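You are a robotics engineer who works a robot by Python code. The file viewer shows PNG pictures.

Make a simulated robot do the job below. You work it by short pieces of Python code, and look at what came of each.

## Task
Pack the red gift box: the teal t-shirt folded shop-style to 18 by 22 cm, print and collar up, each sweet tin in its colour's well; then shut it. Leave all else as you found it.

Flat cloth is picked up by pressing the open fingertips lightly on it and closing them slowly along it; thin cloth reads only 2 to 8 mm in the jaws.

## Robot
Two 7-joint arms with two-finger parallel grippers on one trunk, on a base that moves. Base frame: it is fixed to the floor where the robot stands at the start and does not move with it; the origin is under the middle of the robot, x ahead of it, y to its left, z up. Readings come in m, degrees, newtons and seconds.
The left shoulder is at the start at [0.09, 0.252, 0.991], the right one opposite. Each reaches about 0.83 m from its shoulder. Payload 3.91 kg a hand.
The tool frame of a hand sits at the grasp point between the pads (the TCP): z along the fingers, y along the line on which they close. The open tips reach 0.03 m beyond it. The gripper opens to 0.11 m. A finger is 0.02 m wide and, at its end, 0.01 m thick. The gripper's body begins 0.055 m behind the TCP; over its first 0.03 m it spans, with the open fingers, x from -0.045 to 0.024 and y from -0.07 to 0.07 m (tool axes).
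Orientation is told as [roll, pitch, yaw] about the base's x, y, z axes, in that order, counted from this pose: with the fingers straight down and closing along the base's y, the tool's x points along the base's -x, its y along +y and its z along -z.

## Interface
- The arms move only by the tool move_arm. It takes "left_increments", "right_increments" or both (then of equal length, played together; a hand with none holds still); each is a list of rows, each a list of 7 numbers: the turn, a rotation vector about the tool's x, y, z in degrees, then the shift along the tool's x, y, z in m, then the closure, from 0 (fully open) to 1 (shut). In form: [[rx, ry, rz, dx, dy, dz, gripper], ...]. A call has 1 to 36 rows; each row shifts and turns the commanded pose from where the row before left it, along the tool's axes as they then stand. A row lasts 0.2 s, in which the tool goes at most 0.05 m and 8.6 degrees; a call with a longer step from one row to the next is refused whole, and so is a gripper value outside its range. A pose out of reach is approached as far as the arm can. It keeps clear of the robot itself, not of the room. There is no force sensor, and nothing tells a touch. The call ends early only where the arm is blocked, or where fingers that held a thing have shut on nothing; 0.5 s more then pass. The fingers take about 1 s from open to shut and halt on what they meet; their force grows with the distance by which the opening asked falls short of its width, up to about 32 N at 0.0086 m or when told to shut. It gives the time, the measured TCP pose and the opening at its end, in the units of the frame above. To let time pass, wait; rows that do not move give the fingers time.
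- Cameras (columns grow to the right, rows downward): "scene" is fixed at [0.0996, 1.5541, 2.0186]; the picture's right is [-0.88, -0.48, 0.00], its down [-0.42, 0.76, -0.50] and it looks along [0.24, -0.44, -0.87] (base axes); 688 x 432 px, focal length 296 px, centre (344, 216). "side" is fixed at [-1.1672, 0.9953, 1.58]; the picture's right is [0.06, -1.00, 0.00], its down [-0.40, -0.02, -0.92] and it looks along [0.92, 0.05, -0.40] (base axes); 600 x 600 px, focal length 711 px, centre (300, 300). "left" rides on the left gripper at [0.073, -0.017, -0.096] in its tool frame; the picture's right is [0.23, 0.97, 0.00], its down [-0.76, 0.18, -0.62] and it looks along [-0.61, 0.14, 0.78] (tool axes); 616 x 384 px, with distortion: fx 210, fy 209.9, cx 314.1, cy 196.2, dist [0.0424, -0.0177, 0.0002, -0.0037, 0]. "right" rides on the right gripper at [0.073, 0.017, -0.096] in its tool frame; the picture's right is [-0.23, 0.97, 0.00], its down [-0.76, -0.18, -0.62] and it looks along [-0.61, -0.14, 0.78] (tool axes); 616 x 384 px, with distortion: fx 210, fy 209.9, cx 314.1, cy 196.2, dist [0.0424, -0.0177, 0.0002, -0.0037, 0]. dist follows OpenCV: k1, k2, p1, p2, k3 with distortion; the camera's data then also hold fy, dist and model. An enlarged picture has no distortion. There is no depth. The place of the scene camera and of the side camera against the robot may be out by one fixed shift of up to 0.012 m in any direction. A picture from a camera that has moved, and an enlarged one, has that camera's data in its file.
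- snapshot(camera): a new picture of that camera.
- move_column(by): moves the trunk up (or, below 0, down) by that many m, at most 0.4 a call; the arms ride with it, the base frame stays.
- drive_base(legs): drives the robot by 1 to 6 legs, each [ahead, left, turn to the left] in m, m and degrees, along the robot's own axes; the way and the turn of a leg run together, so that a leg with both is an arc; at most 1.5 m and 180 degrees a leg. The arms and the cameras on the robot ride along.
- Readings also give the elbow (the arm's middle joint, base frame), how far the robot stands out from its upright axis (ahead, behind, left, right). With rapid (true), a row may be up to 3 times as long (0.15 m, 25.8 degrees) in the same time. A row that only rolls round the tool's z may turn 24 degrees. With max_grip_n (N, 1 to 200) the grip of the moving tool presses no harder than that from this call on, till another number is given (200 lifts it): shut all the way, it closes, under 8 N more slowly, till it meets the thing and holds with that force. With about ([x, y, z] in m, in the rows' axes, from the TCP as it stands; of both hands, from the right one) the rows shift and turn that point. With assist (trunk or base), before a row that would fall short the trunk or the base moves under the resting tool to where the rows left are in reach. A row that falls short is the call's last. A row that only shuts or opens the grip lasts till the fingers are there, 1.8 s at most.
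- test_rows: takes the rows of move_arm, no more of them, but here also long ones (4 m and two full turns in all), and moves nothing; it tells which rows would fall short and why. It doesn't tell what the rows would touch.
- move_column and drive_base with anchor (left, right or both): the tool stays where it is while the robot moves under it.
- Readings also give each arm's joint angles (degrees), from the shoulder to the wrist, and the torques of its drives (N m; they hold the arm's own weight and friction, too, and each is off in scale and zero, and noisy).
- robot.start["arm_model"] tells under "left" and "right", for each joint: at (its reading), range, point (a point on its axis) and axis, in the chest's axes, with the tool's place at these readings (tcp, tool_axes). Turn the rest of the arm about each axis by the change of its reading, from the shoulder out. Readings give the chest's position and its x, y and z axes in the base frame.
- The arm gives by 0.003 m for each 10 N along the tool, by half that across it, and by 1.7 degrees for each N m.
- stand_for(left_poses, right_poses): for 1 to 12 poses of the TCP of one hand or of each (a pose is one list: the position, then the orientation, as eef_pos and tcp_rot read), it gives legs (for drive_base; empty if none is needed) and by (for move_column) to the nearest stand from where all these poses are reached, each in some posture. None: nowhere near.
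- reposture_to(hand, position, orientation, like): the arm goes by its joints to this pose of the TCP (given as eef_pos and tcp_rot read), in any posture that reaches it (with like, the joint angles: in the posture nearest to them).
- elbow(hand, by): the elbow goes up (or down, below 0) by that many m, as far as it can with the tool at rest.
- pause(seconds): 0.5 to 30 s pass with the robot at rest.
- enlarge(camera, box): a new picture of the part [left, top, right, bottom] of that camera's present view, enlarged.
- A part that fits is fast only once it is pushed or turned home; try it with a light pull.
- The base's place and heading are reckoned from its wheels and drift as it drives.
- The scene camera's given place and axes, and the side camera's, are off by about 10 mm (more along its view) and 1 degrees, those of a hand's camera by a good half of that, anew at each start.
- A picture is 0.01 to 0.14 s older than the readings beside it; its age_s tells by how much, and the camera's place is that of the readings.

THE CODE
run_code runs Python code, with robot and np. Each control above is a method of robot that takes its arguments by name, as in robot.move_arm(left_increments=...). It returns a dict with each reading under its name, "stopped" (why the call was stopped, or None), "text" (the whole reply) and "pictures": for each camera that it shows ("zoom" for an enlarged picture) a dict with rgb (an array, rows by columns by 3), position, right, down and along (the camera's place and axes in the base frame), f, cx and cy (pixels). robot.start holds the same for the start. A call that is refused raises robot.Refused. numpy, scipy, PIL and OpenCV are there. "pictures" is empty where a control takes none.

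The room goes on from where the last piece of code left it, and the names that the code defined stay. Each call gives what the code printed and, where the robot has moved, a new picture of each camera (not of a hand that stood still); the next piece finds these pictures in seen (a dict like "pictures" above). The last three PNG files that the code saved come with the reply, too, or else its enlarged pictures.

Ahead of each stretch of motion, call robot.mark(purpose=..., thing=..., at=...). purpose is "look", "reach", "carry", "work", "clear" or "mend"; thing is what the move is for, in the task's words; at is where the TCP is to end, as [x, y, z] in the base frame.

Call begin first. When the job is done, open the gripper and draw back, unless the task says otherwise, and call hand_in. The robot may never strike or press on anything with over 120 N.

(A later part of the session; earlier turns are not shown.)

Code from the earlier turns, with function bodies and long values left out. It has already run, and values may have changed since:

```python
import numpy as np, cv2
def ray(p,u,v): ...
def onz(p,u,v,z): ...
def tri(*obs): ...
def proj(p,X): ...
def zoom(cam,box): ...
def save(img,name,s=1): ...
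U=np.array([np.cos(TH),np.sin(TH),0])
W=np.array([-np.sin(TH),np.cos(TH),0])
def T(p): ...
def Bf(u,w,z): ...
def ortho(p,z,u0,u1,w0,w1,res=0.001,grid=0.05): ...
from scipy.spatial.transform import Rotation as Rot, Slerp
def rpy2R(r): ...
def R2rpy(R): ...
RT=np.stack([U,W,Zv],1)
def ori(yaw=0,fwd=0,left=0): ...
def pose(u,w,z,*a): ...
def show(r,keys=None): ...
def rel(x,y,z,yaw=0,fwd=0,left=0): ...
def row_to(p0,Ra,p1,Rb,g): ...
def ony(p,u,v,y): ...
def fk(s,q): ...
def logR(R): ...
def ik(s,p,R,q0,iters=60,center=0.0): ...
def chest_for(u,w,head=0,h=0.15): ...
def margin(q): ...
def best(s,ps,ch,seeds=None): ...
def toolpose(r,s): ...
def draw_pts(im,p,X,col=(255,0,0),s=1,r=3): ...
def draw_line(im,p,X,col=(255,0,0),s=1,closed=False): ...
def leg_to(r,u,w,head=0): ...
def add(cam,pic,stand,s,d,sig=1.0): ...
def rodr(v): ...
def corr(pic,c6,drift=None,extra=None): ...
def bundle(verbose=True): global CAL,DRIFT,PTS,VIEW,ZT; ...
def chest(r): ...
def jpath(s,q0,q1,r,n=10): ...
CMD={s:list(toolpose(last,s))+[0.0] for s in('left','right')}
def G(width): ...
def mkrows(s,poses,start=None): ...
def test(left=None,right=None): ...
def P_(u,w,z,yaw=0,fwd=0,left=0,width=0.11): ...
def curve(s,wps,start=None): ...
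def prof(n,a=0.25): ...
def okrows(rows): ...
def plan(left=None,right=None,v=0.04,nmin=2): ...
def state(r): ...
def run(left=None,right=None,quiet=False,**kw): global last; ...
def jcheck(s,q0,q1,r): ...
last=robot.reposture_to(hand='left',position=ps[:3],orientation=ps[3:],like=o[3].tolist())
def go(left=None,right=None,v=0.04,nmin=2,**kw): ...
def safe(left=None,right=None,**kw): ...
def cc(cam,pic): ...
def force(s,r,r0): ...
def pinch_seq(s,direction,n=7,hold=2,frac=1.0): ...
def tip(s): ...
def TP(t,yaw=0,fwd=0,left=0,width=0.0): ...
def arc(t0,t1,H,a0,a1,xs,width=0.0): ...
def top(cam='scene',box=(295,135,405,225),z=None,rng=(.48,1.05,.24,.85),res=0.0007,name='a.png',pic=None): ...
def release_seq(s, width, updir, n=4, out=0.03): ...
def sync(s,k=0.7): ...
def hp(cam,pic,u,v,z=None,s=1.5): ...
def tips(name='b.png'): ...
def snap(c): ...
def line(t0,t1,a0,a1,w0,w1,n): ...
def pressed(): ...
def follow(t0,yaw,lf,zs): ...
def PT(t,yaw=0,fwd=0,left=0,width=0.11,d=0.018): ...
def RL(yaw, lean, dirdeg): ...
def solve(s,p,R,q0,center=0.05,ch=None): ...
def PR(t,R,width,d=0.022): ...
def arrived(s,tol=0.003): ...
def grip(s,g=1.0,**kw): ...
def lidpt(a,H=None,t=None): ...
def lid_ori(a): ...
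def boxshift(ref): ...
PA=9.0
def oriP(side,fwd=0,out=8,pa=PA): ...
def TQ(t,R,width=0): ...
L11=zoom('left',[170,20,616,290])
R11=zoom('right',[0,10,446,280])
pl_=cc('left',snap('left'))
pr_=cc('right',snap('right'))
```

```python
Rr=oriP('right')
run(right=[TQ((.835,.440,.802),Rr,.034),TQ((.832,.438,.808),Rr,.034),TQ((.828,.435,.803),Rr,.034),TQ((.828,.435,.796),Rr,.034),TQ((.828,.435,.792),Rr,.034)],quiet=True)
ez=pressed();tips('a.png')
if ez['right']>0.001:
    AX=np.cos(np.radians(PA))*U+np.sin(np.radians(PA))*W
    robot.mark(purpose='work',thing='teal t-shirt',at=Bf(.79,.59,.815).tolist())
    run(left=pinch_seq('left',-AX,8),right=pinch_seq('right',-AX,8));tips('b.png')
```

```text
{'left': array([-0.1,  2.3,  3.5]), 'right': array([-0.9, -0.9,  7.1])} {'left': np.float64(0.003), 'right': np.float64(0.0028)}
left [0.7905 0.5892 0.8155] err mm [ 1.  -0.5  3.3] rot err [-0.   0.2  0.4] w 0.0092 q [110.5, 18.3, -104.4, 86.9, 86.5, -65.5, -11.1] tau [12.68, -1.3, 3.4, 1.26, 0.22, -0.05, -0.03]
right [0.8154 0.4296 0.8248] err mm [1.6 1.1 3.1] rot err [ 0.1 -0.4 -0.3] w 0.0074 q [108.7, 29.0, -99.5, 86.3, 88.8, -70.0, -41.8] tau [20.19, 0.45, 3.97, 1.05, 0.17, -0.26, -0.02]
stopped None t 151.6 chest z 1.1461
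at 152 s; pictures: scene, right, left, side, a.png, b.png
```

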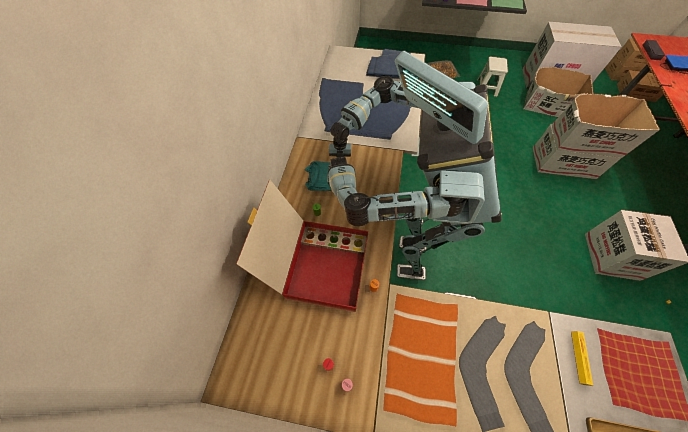

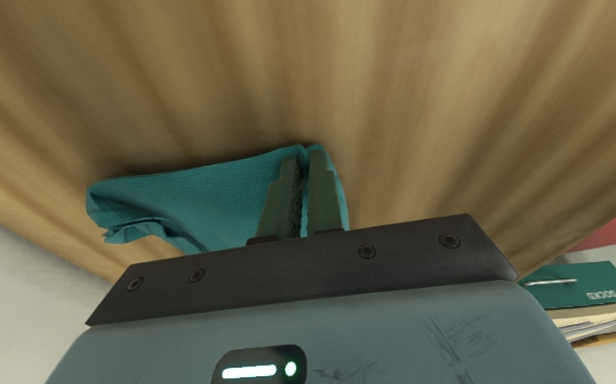

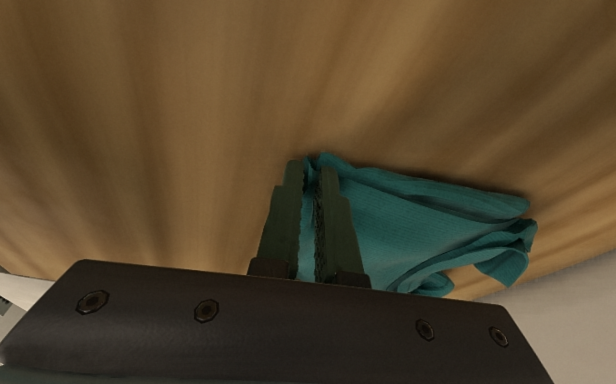

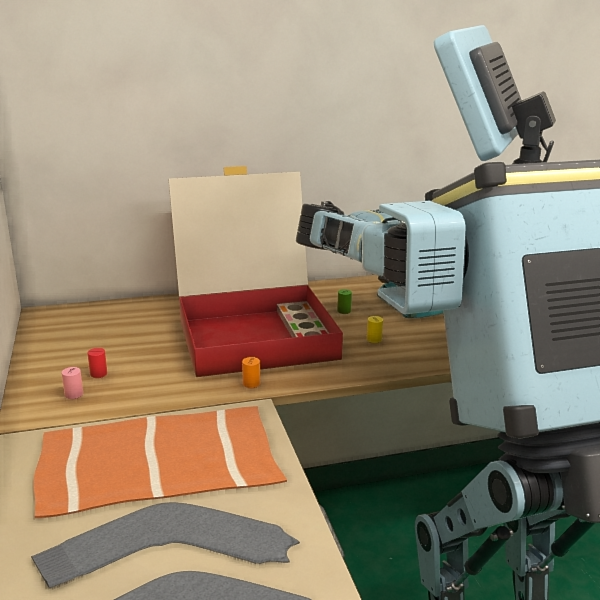

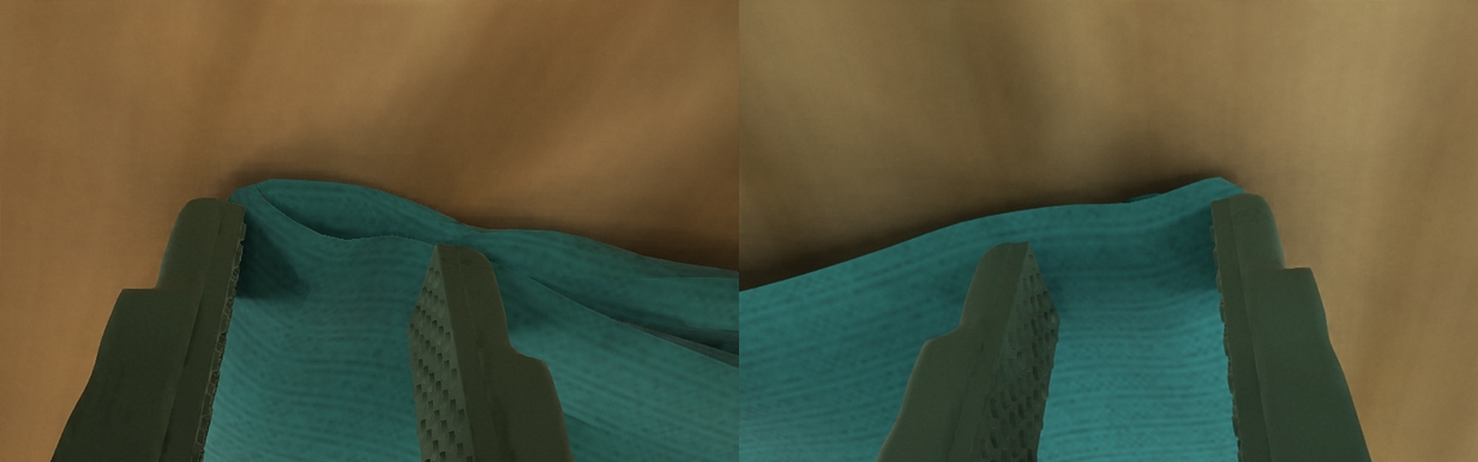

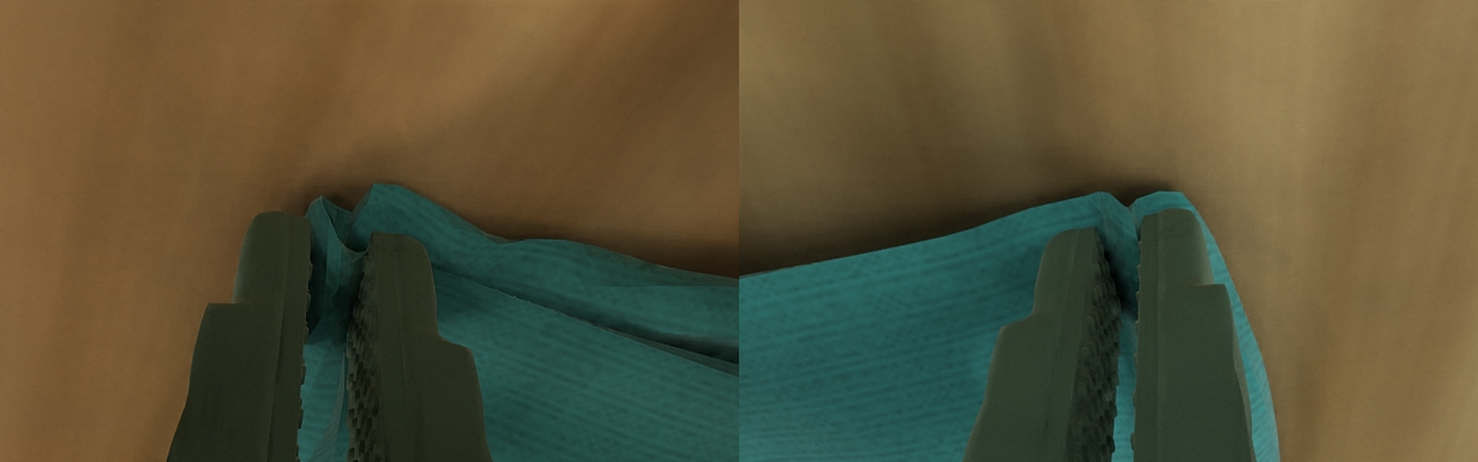

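```python
tl,tr=tip('left'),tip('right');tl[2]=.7855;tr[2]=.7945
mid=(tl+tr)/2;half=np.linalg.norm((tl-tr)[:2])/2;print(tl,tr,half)
DZ=0.0045
def pair(u,w,z,pa=0,fwd=0,h=None,width=0,out=8):
    h=h or half;n=np.array([-np.sin(np.radians(pa)),np.cos(np.radians(pa)),0]);c=np.array([u,w,z])
    return TQ(c+h*n-[0,0,DZ],oriP('left',fwd,out,pa),width),TQ(c-h*n+[0,0,DZ],oriP('right',fwd,out,pa),width)
def both(L): return dict(left=[x[0] for x in L],right=[x[1] for x in L])
robot.mark(purpose='carry',thing='teal t-shirt',at=Bf(.82,.62,1.13).tolist())
W_=[pair(mid[0]+.005,mid[1],.83,8.5,2),pair(mid[0]+.04,mid[1]+.008,.92,6,8),pair(mid[0]+.05,mid[1]+.015,1.0,2,14),pair(.83,.54,1.10,0,18)]
go(**both(W_),v=0.028,max_grip_n=16)
save(zoom('scene',[265,125,395,225]),'a.png',1.5);save(zoom('side',[330,170,470,330]),'b.png',1.4)
```

```text
[0.7902 0.5857 0.7855] [0.8132 0.4327 0.7945] 0.077359550153811
every row is in reach
left [0.822  0.6218 1.1245] err mm [1.3 0.5 0.7] rot err [0.1 0.2 0.2] w 0.0076 q [139.0, 25.2, -91.0, 92.9, 96.6, -83.7, -19.8] tau [12.98, -0.25, 4.52, -1.44, -0.2, 0.32, 0.0]
right [0.822  0.4587 1.1324] err mm [ 1.3 -0.  -0.4] rot err [ 0.2  0.1 -0.2] w 0.0052 q [137.4, 28.9, -87.7, 94.3, 95.7, -86.3, -21.8] tau [22.99, 0.07, 5.78, -2.6, -0.22, 0.04, 0.05]
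stopped None t 155.8 chest z 1.1452
at 156 s; pictures: scene, right, left, side, a.png, b.png
```

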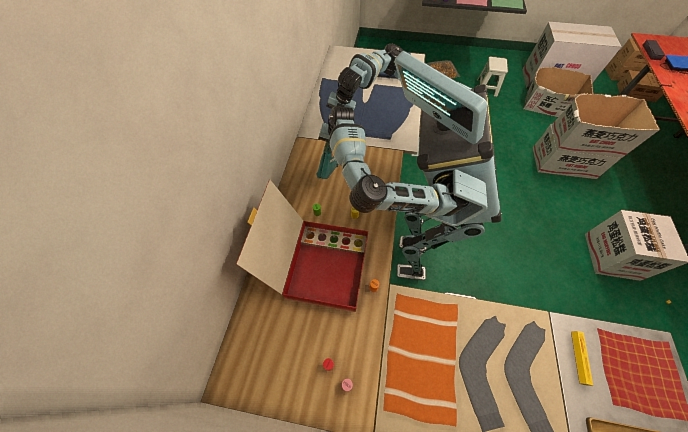

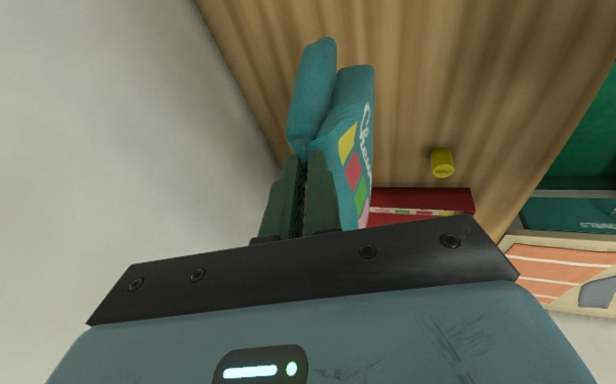

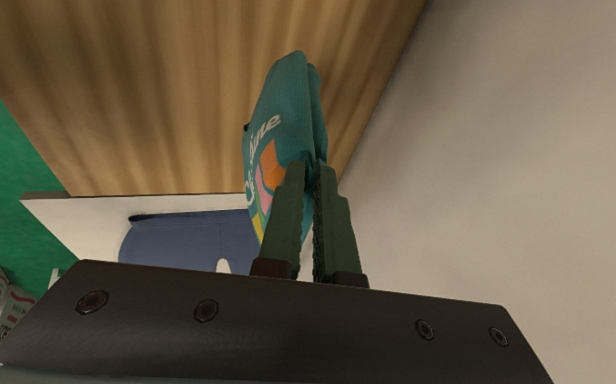

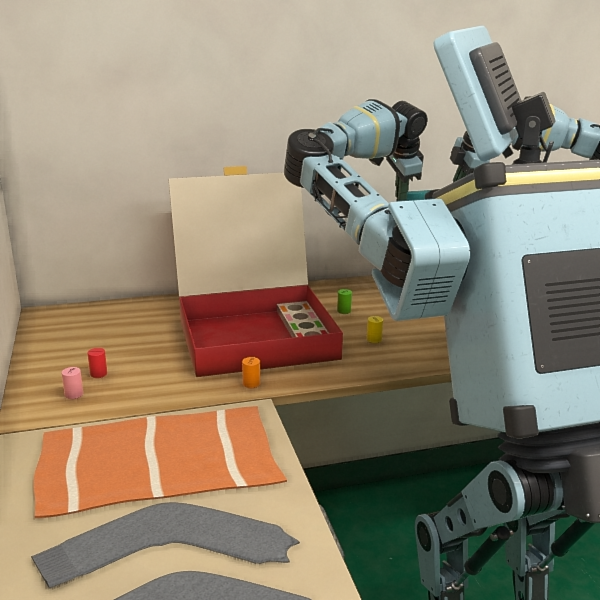

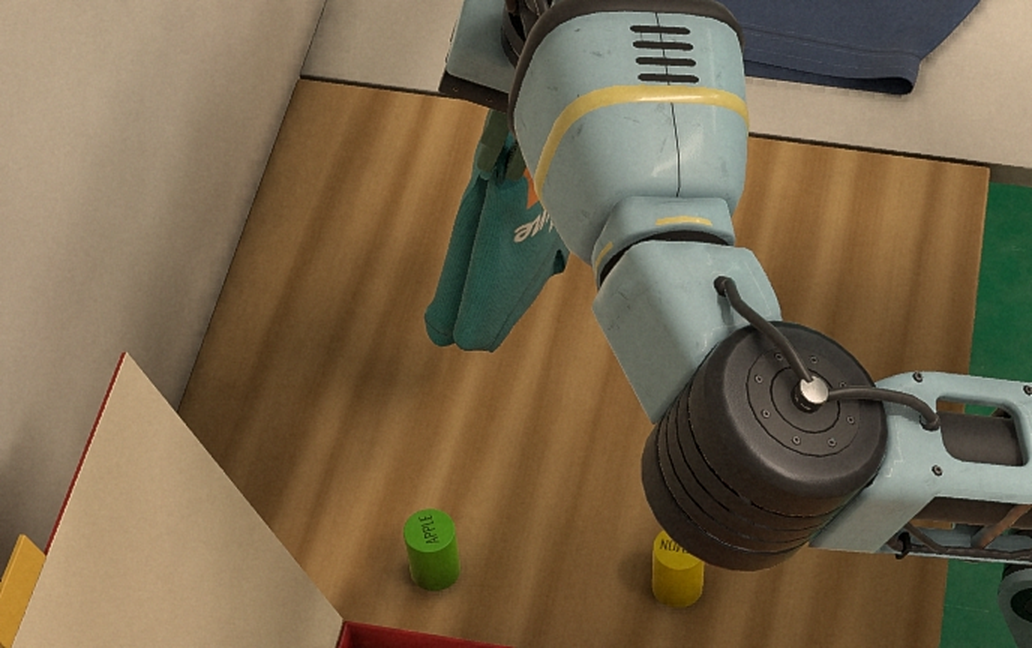

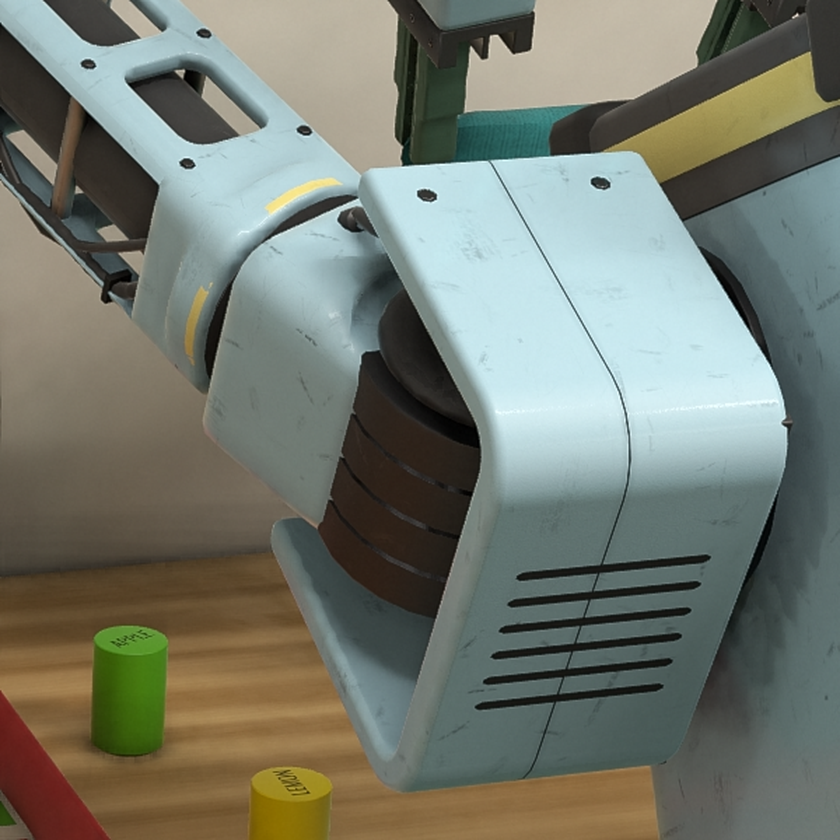

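```python
L12=zoom('left',[190,30,420,230]);R12=zoom('right',[220,20,450,220]);SH=zoom('scene',[305,135,350,190])
save(np.hstack([L12['rgb'],R12['rgb']]),'a.png',1.5);save(SH,'b.png',1.5)
```

```text
at 156 s; pictures: a.png, b.png
```

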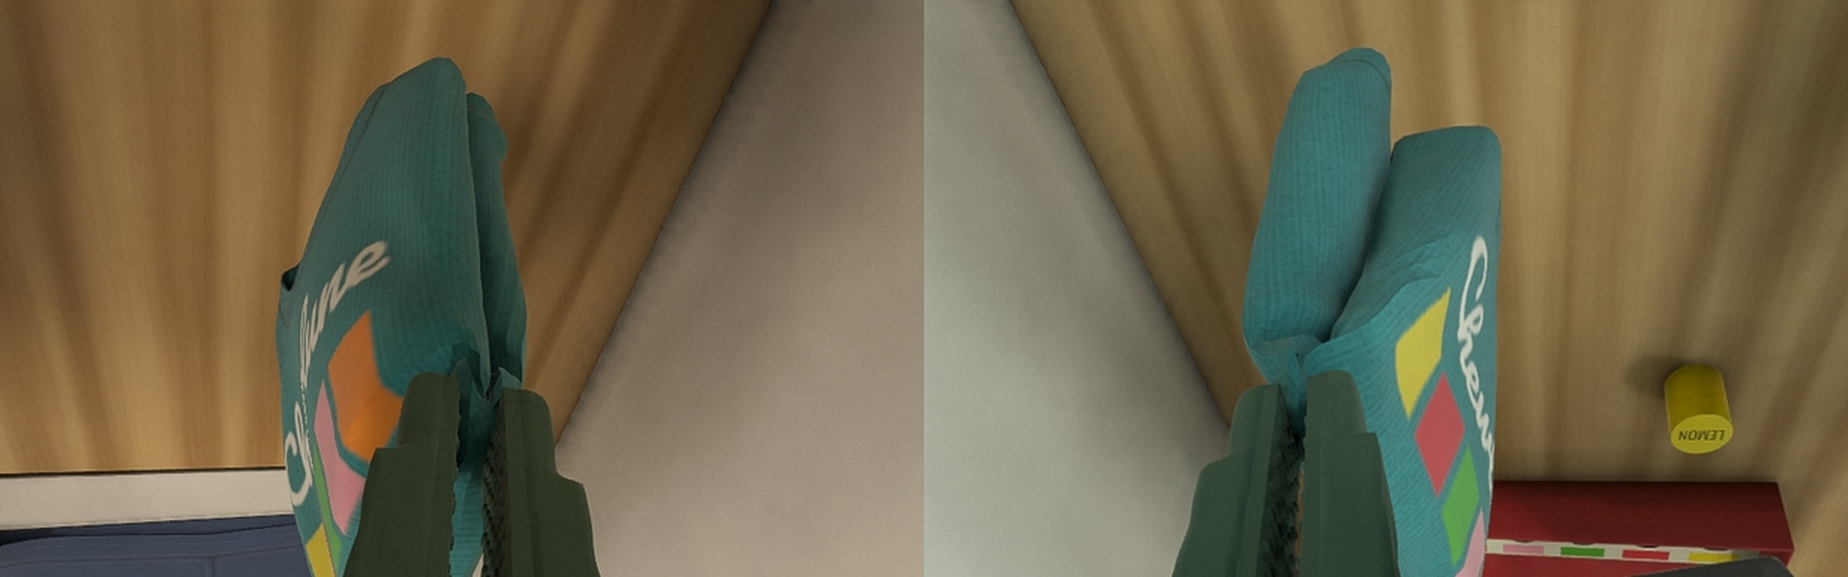

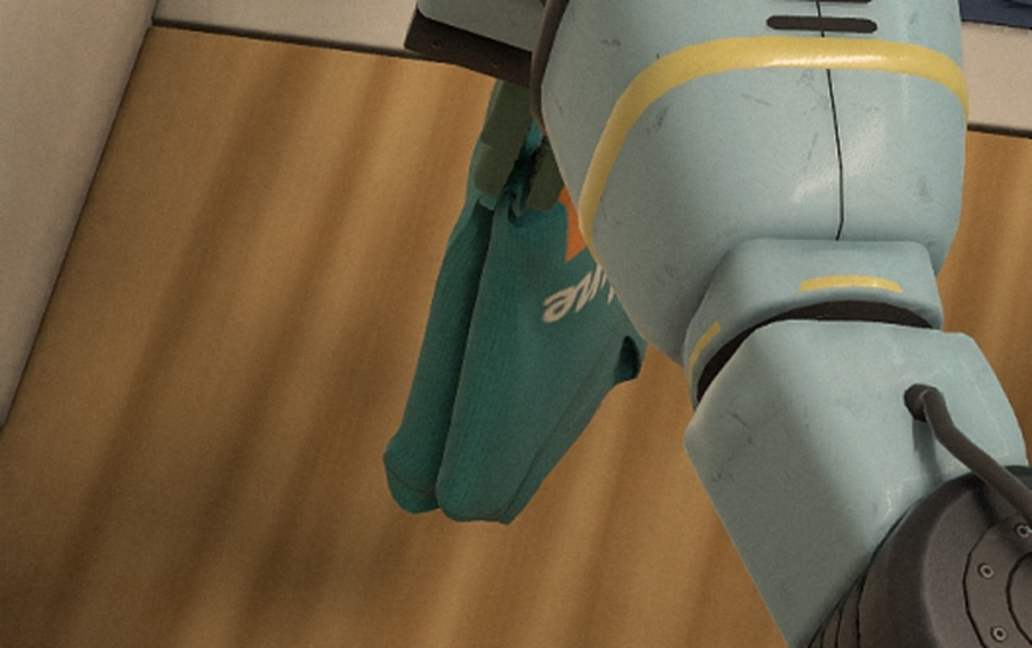

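```python
lg=cc('left',L12);sg=cc('scene',SH)
for nm,a,b in(('collar tip',(384,85),(510,523)),('shoulder',(440,57),(450,517)),('hem',(478,93),(412,513))):
    X,e=tri((lg,a[0]/1.5,a[1]/1.5),(sg,b[0]/1.5,b[1]/1.5));print(nm,T(X),np.round(e,4))
print(tip('left'),tip('right'))
SB=zoom('scene',[275,215,385,315]);SD=zoom('side',[170,275,360,390])
save(ortho(cc('scene',SB),.815,.58,.94,.80,1.21,.0004,.02),'a.png');save(SD,'b.png',1.5);save(SB,'c.png',1.5)
```

```text
collar tip [0.84   0.625  0.9122] [0. 0.]
shoulder [0.8563 0.6439 0.9352] [0.0024 0.0024]
hem [0.8779 0.6307 0.9173] [0.0006 0.0006]
[0.83   0.6174 1.0955] [0.83   0.4626 1.1045]
at 156 s; pictures: a.png, b.png, c.png
```

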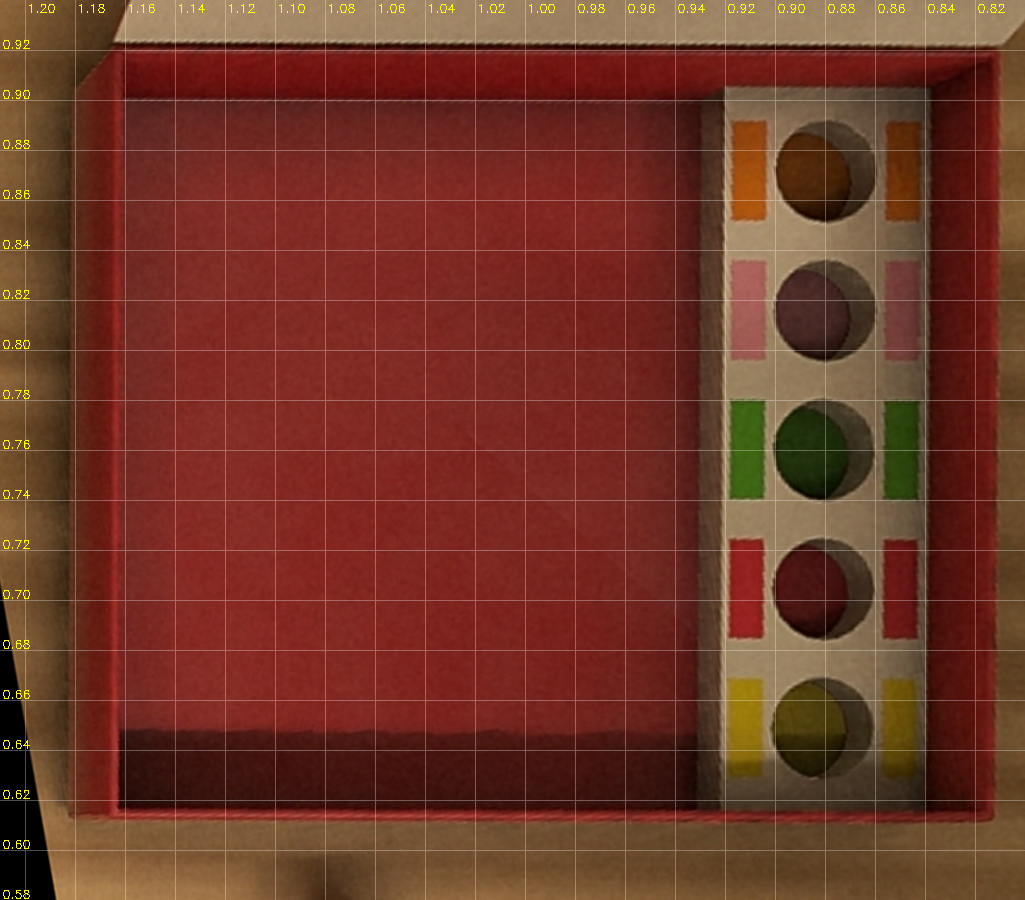

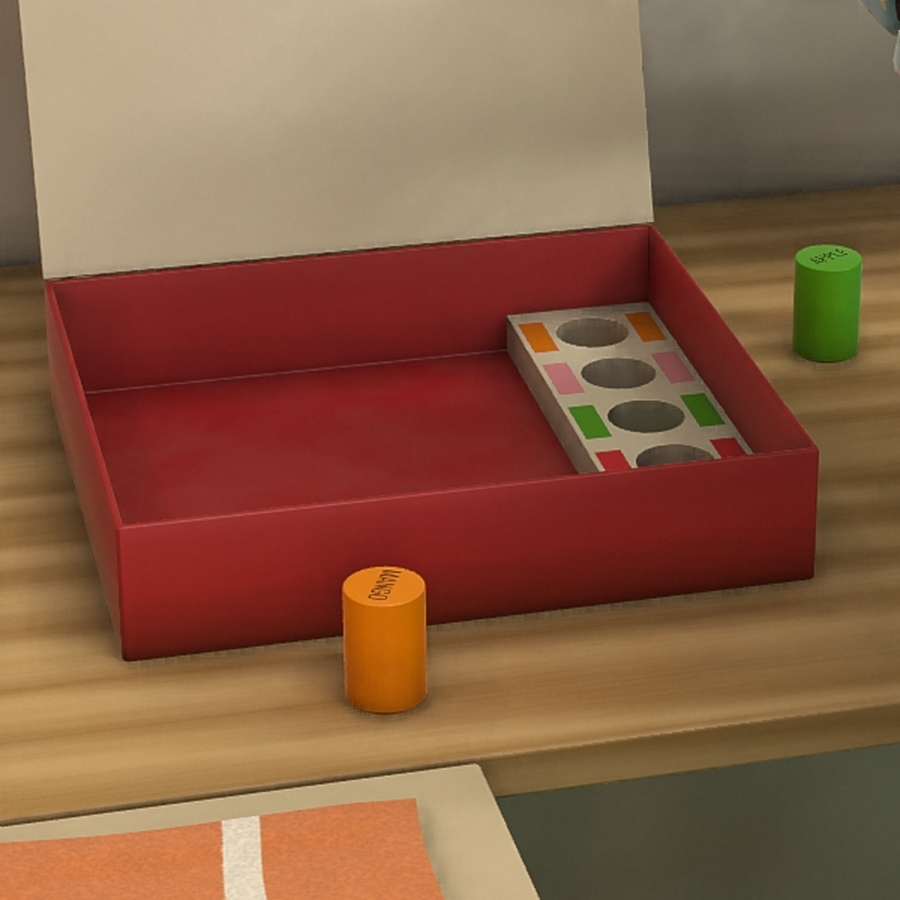

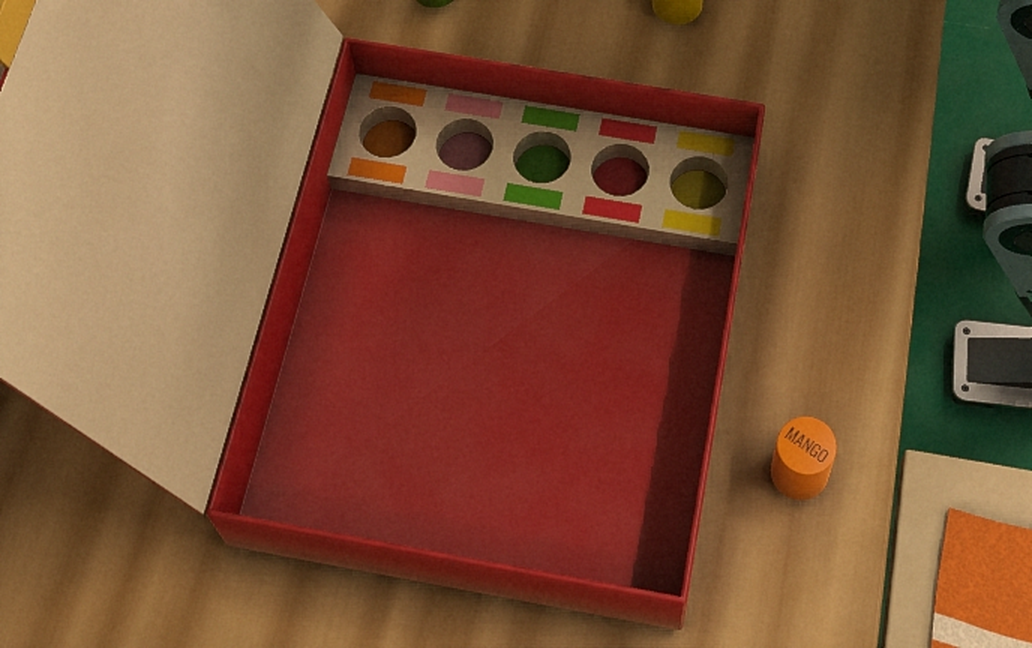

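```python
rg=cc('right',R12)
for z in(.89,.905,.92): print(z,'hemR',T(onz(rg,(1365-924)/1.5,50/1.5,z+.005)).round(3),'shoulderR',T(onz(rg,(1410-924)/1.5,135/1.5,z+.005)).round(3),T(onz(rg,(1485-924)/1.5,127/1.5,z+.005)).round(3))
WELL=dict(orange=.871,pink=.816,green=.760,red=.704,yellow=.649)
for stand in((.28,.78,0),(.28,.76,10),(.28,.74,18),(.26,.74,25)):
    ch2=chest_for(*stand);out=[]
    for nm,s,ps in [('l0','left',pair(.68,1.048,1.02,0,10)[0]),('r0','right',pair(.68,1.048,1.02,0,10)[1]),('l1','left',pair(.86,1.048,.80,0,18)[0]),('r1','right',pair(.86,1.048,.80,0,18)[1]),
       ('pink','left',PR((.601,1.436,.83),ori(0,12),0)),('or','left',PR((.552,1.061,.83),ori(0,12),0)),('wor','left',PR((.871,.88,.83),ori(0,12),0)),('wred','left',PR((.704,.88,.83),ori(0,12),0)),
       ('gr','right',PR((.865,.74,.83),ori(0,12),0)),('wgr','right',PR((.76,.88,.83),ori(0,12),0)),('wy','right',PR((.649,.88,.83),ori(0,12),0)),('lid1','left',PR(lidpt(108),lid_ori(108),0)),('lid0','left',PR(lidpt(0),lid_ori(0),0))]:
        q,e,el,wr=solve(s,ps[0],ps[1],[110,30,-98,90,80,-75,20],0.1,ch2);out.append(f'{nm}:e{e*1000:.0f} q2={q[1]:.0f} q4={q[3]:.0f} m{margin(q).min():.0f}')
    print(stand,' | '.join(out))
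```

```text
0.89 hemR [0.859 0.437 0.895] shoulderR [0.846 0.473 0.895] [0.812 0.476 0.895]
0.905 hemR [0.855 0.434 0.91 ] shoulderR [0.842 0.469 0.91 ] [0.81  0.472 0.91 ]
0.92 hemR [0.851 0.431 0.925] shoulderR [0.839 0.464 0.925] [0.808 0.467 0.925]
(0.28, 0.78, 0) l0:e0 q2=81 q4=127 m17 | r0:e0 q2=-13 q4=82 m10 | l1:e0 q2=58 q4=92 m48 | r1:e9 q2=-23 q4=37 m0 | pink:e0 q2=106 q4=97 m41 | or:e95 q2=81 q4=144 m0 | wor:e0 q2=22 q4=83 m40 | wred:e0 q2=32 q4=121 m23 | gr:e0 q2=14 q4=78 m37 | wgr:e0 q2=-4 q4=81 m19 | wy:e0 q2=-4 q4=101 m19 | lid1:e0 q2=36 q4=81 m41 | lid0:e25 q2=61 q4=144 m0
(0.28, 0.76, 10) l0:e0 q2=67 q4=117 m27 | r0:e0 q2=-5 q4=88 m18 | l1:e0 q2=43 q4=79 m51 | r1:e0 q2=-10 q4=53 m13 | pink:e0 q2=88 q4=88 m50 | or:e26 q2=69 q4=144 m0 | wor:e0 q2=9 q4=70 m32 | wred:e0 q2=23 q4=113 m31 | gr:e0 q2=26 q4=89 m38 | wgr:e0 q2=6 q4=89 m29 | wy:e0 q2=3 q4=106 m26 | lid1:e0 q2=21 q4=67 m42 | lid0:e0 q2=52 q4=139 m5
(0.28, 0.74, 18) l0:e0 q2=55 q4=108 m29 | r0:e0 q2=1 q4=91 m24 | l1:e0 q2=29 q4=65 m52 | r1:e0 q2=-0 q4=61 m23 | pink:e0 q2=74 q4=77 m51 | or:e0 q2=61 q4=140 m4 | wor:e0 q2=-2 q4=58 m21 | wred:e0 q2=17 q4=107 m36 | gr:e0 q2=35 q4=96 m37 | wgr:e0 q2=13 q4=94 m31 | wy:e0 q2=8 q4=109 m25 | lid1:e0 q2=8 q4=52 m31 | lid0:e0 q2=45 q4=132 m12
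(0.26, 0.74, 25) l0:e0 q2=41 q4=96 m30 | r0:e0 q2=11 q4=96 m26 | l1:e0 q2=10 q4=40 m33 | r1:e0 q2=10 q4=68 m33 | pink:e0 q2=57 q4=65 m48 | or:e0 q2=49 q4=130 m14 | wor:e1 q2=-23 q4=25 m0 | wred:e0 q2=7 q4=95 m30 | gr:e0 q2=45 q4=99 m37 | wgr:e0 q2=23 q4=98 m31 | wy:e0 q2=18 q4=113 m25 | lid1:e15 q2=-13 q4=22 m10 | lid0:e0 q2=34 q4=122 m22
at 156 s; pictures: none, as the robot has not moved
```

```python
lg_=leg_to(last,.275,.745,15);print(lg_)
r_b=last
robot.mark(purpose='carry',thing='teal t-shirt',at=Bf(.79,.96,1.125).tolist())
last=robot.drive_base(legs=[lg_]);print(last['stopped'],last['robot x, y, heading'],T(list(last['robot x, y, heading'][:2])+[0]))
# carry my record of the commanded poses along with the base
x0,y0,h0=r_b['robot x, y, heading'];x1,y1,h1=last['robot x, y, heading'];Rz=rodr([0,0,np.radians(h1-h0)])
for s in CMD: CMD[s][0]=Rz@(CMD[s][0]-[x0,y0,0])+[x1,y1,0];CMD[s][1]=Rz@CMD[s][1]
state(last)
```

```text
[0.023995270981837673, 0.18934348676993748, 14.999999999999998]
None [0.0148, 0.794, 33.6] [0.2725 0.7459 0.    ]
left [0.7855 0.9514 1.1242] err mm [2.6 3.6 0.4] rot err [-0.2  0.   0.4] w 0.0076 q [138.8, 25.4, -90.9, 93.1, 96.5, -83.5, -19.7] tau [14.09, 0.25, 4.77, -1.27, -0.19, 0.29, 0.0]
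right [0.8271 0.794  1.1327] err mm [ 3.1  3.7 -0.1] rot err [-0.1 -0.   0.1] w 0.0052 q [137.5, 28.7, -87.8, 94.3, 95.6, -86.5, -21.7] tau [22.72, -0.08, 5.34, -3.27, -0.24, 0.05, -0.06]
stopped None t 159.1 chest z 1.1451
at 159 s; pictures: scene, right, left, side
```

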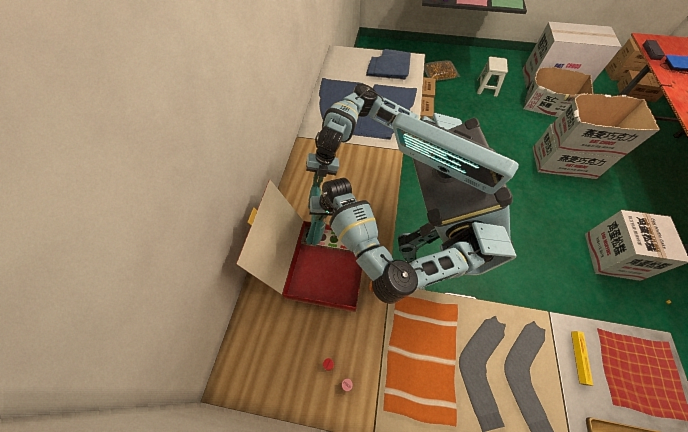

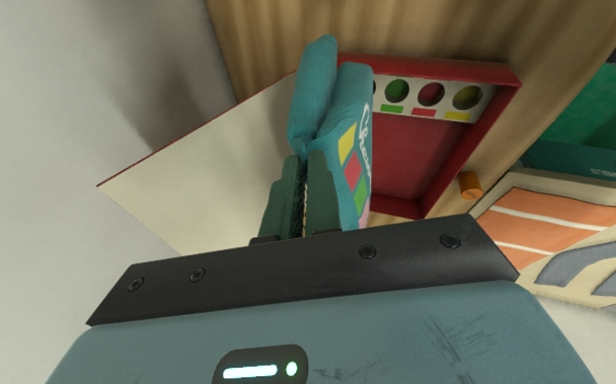

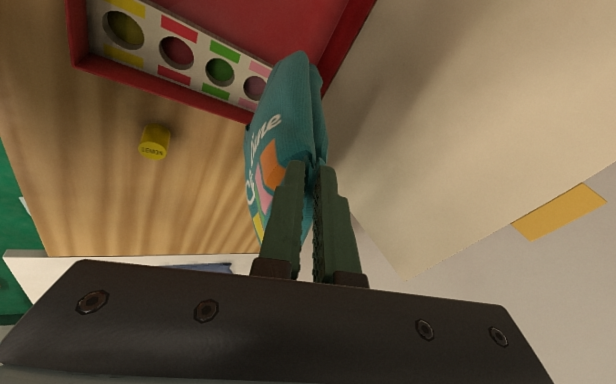

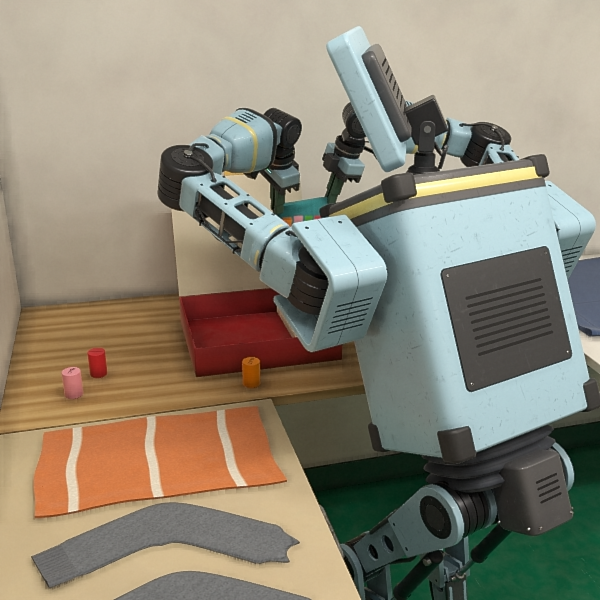

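```python
for s in CMD: sync(s,0.9)
sb=cc('scene',SB);sd=cc('side',SD);WP={}
for nm,a,b in(('orange',(388,131),(592,331)),('pink',(464.5,143.5),(619,372)),('green',(542,157),(646,416))):
    X,e=tri((sb,a[0]/1.5,a[1]/1.5),(sd,b[0]/1.5,b[1]/1.5));print(nm,T(X),np.round(e,4))
print('floor corner',T(tri((sb,327/1.5,193/1.5),(sd,508/1.5,350/1.5))[0]),'insert corner',T(tri((sb,328/1.5,177/1.5),(sd,507/1.5,315/1.5))[0]))
L13=zoom('left',[60,0,300,170]);R13=zoom('right',[350,40,550,230])
save(np.hstack([L13['rgb'],R13['rgb']]),'a.png',1.5)
```

```text
orange [0.8724 0.8768 0.8089] [0.0002 0.0002]
pink [0.8167 0.8767 0.8083] [0.0001 0.0001]
green [0.7607 0.8773 0.8076] [0.0001 0.0001]
floor corner [0.9093 0.9184 0.7846] insert corner [0.9055 0.9183 0.8086]
at 160 s; pictures: a.png
```

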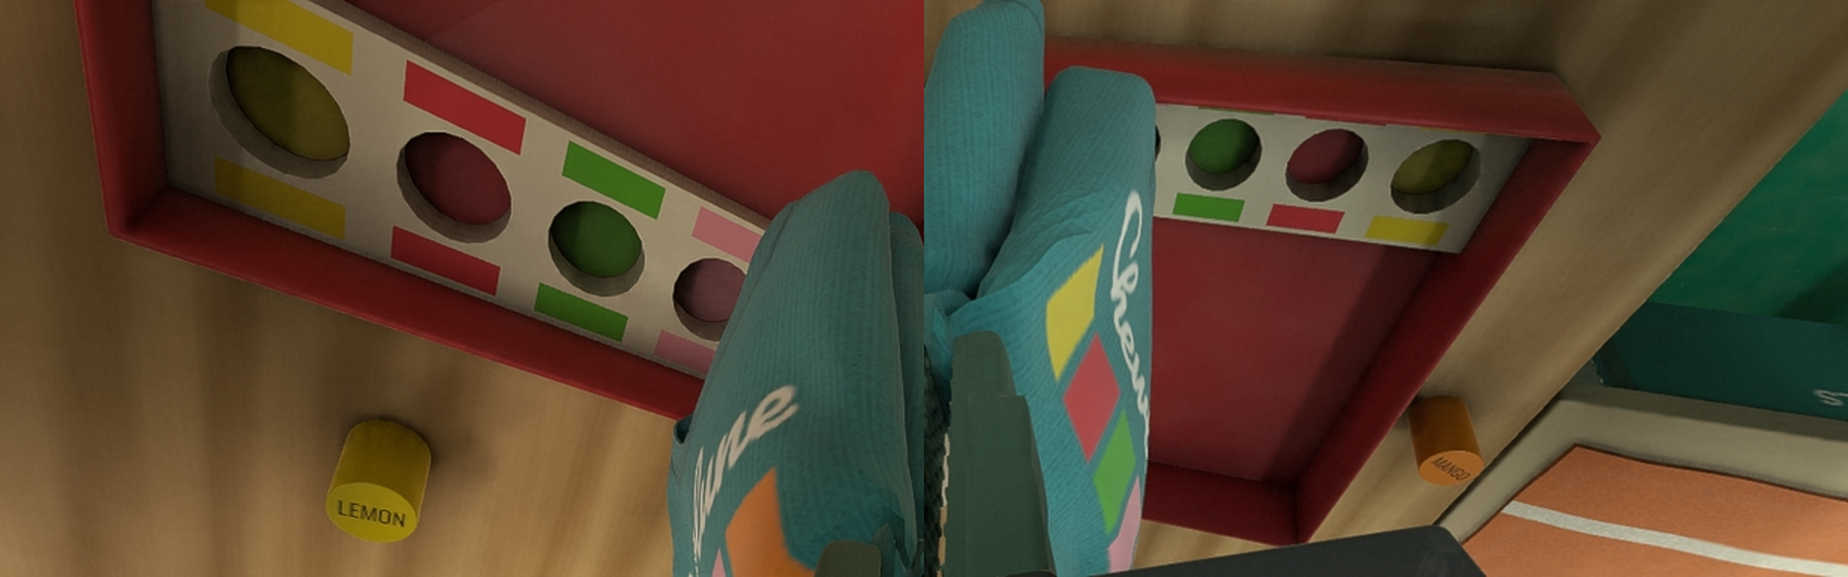

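```python
WW={nm:T(onz(sb,a[0]/1.5,a[1]/1.5,.8083)) for nm,a in dict(orange=(388,131),pink=(464.5,143.5),green=(542,157),red=(620.5,170),yellow=(699,182)).items()}
for k,v in WW.items(): print(k,v)
lg=cc('left',L13);rg=cc('right',R13)
for nm,a,b in(('yellow',(279,111),(1435,176)),('red',(453,186),(1327,164)),('green',(596,248),(1223,153))):
    print(nm,'L',(T(onz(lg,a[0]/1.5,a[1]/1.5,.8055))-WW[nm]).round(4),'R',(T(onz(rg,(b[0]-924)/1.5,b[1]/1.5,.812))-WW[nm]).round(4),'tri',(T(tri((lg,a[0]/1.5,a[1]/1.5),(rg,(b[0]-924)/1.5,b[1]/1.5))[0])-WW[nm]).round(4))
print('yellow tin',T(onz(lg,371/1.5,512/1.5,.837))-T(PTS['yellow']),'orange',T(onz(rg,(1451-924)/1.5,467/1.5,.843))-T(PTS['orange']))
```

```text
orange [0.8725 0.8764 0.8083]
pink [0.8167 0.8768 0.8083]
green [0.7606 0.8778 0.8083]
red [0.7043 0.8783 0.8083]
yellow [0.6486 0.878  0.8083]
yellow L [-0.0023  0.0007 -0.0028] R [ 0.0054 -0.0061  0.0037] tri [-0.0014 -0.0009 -0.0086]
red L [-0.0021  0.0004 -0.0028] R [ 0.0045 -0.0069  0.0037] tri [-0.0005 -0.0016 -0.0094]
green L [-0.0022  0.0007 -0.0028] R [ 0.0039 -0.0067  0.0037] tri [ 0.0005 -0.0014 -0.0097]
yellow tin [-0.0012 -0.0004 -0.0026] orange [ 0.0081 -0.0092  0.0033]
at 160 s; pictures: none, as the robot has not moved
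```

```python
print(tip('left'),tip('right'))
robot.mark(purpose='carry',thing='teal t-shirt',at=Bf(.862,1.125,.83).tolist())
WC=1.043
go(**both([pair(.745,.985,1.10,7,13),pair(.675,1.04,1.09,1,8),pair(.656,WC,1.055,0,6),pair(.654,WC,1.01,0,6)]),v=0.028)
save(zoom('side',[160,200,330,390]),'a.png',1.5);save(zoom('scene',[285,215,395,315]),'b.png',1.5)
```

```text
[0.7952 0.9495 1.0959] [0.8347 0.7998 1.1044]
every row is in reach
left [0.6506 1.1246 1.0349] err mm [-0.3  0.1 -0.1] rot err [-0.   0.1 -0. ] w 0.0076 q [129.9, 61.1, -90.5, 114.1, 102.7, -87.7, -50.7] tau [10.36, -2.4, 4.68, -0.41, 0.08, 0.16, -0.01]
right [0.6512 0.962  1.044 ] err mm [ 0.3  0.5 -0. ] rot err [-0.1 -0.2  0.3] w 0.0052 q [134.4, -1.3, -91.5, 92.0, 99.2, -81.9, 18.5] tau [20.31, 2.1, 5.48, -3.46, -0.12, 0.04, -0.06]
stopped None t 163.7 chest z 1.1446
at 164 s; pictures: scene, right, left, side, a.png, b.png
```

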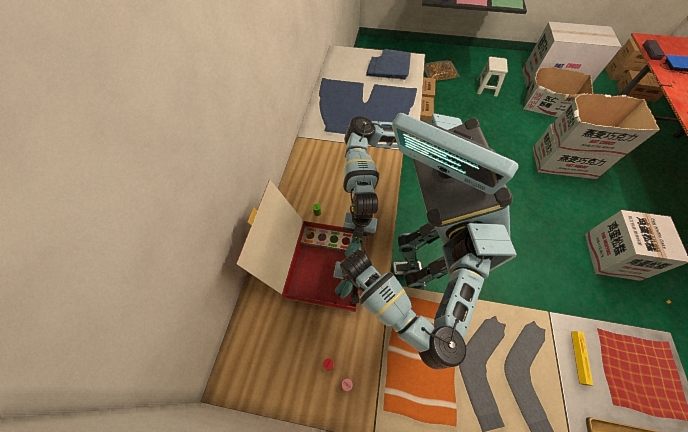

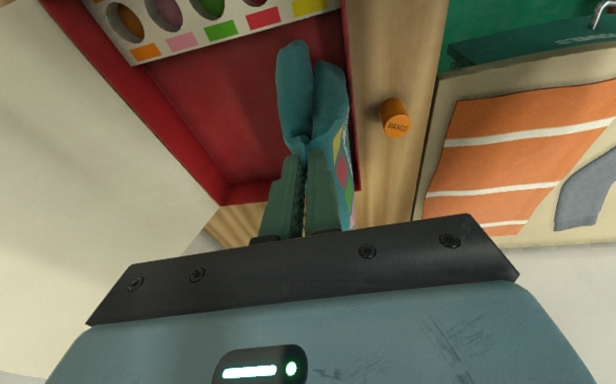

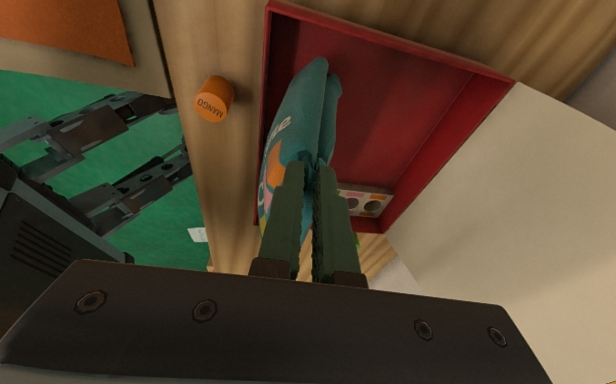

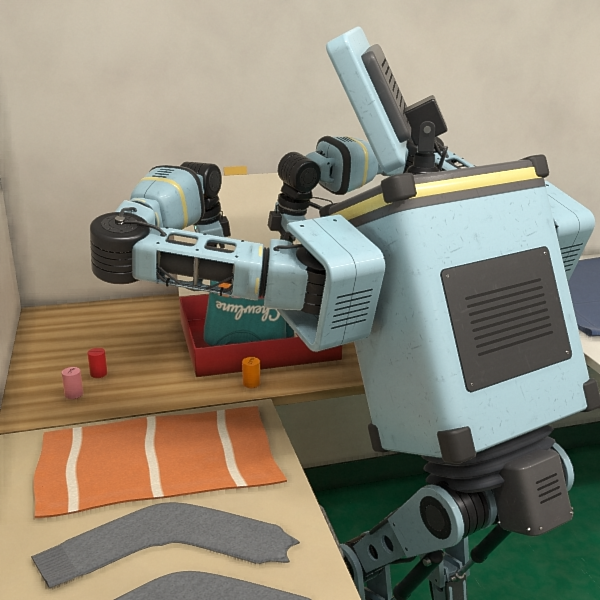

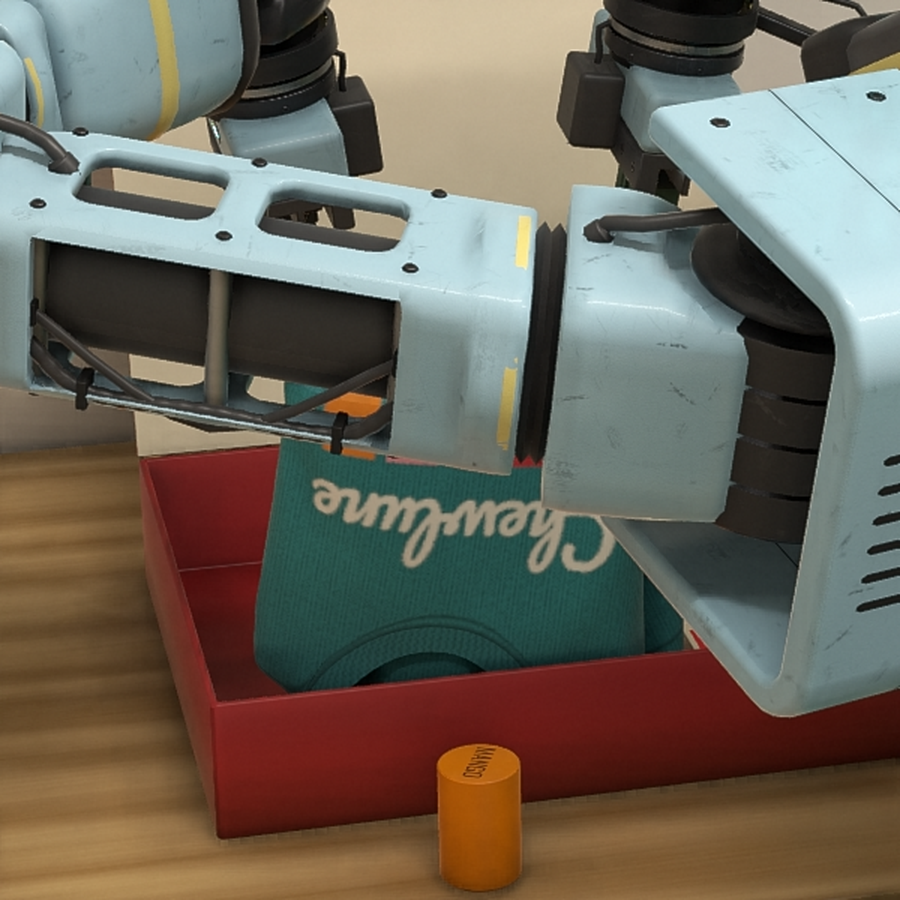

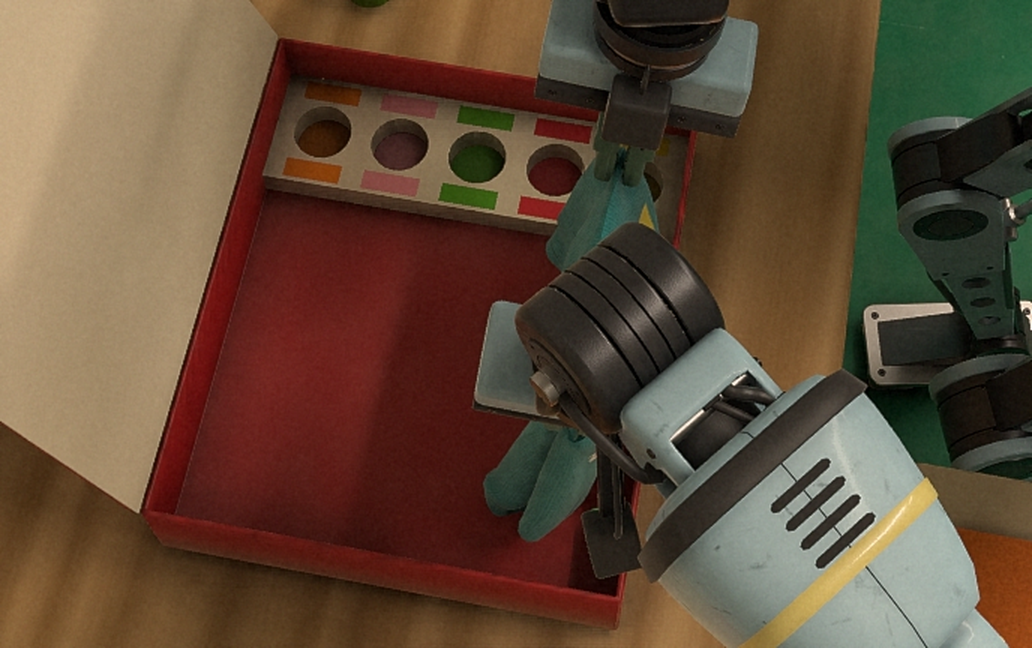

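```python
robot.mark(purpose='carry',thing='teal t-shirt',at=Bf(.862,1.125,.83).tolist())
go(**both([pair(.662,WC,.99,0,6),pair(.69,WC,.968,0,7),pair(.735,WC,.938,0,9),pair(.785,WC,.895,0,12),pair(.83,WC,.85,0,15),pair(.859,WC,.818,0,17),pair(.869,WC,.803,0,17)]),v=0.018)
save(np.hstack([zoom('left',[0,40,400,290])['rgb'],zoom('right',[216,20,616,270])['rgb']]),'a.png',1.5);save(zoom('scene',[275,215,385,315]),'b.png',1.5);save(zoom('side',[170,260,320,380]),'c.png',1.5)
```

```text
every row is in reach
left [0.8595 1.1242 0.8277] err mm [-0.7 -0.1  0.8] rot err [-0.1 -0.1  0.1] w 0.0076 q [107.1, 32.1, -96.4, 66.5, 88.5, -57.4, -69.0] tau [15.49, 0.5, 3.6, 0.96, -0.07, 0.65, 0.01]
right [0.8598 0.9618 0.8364] err mm [-0.5  0.1  0.5] rot err [0.2 0.  0.1] w 0.0052 q [112.4, -5.6, -108.0, 54.9, 80.4, -61.7, -7.5] tau [25.58, -0.07, 3.92, -1.12, -0.28, 0.01, 0.04]
stopped None t 169.1 chest z 1.1456
at 169 s; pictures: scene, right, left, side, a.png, b.png, c.png
```

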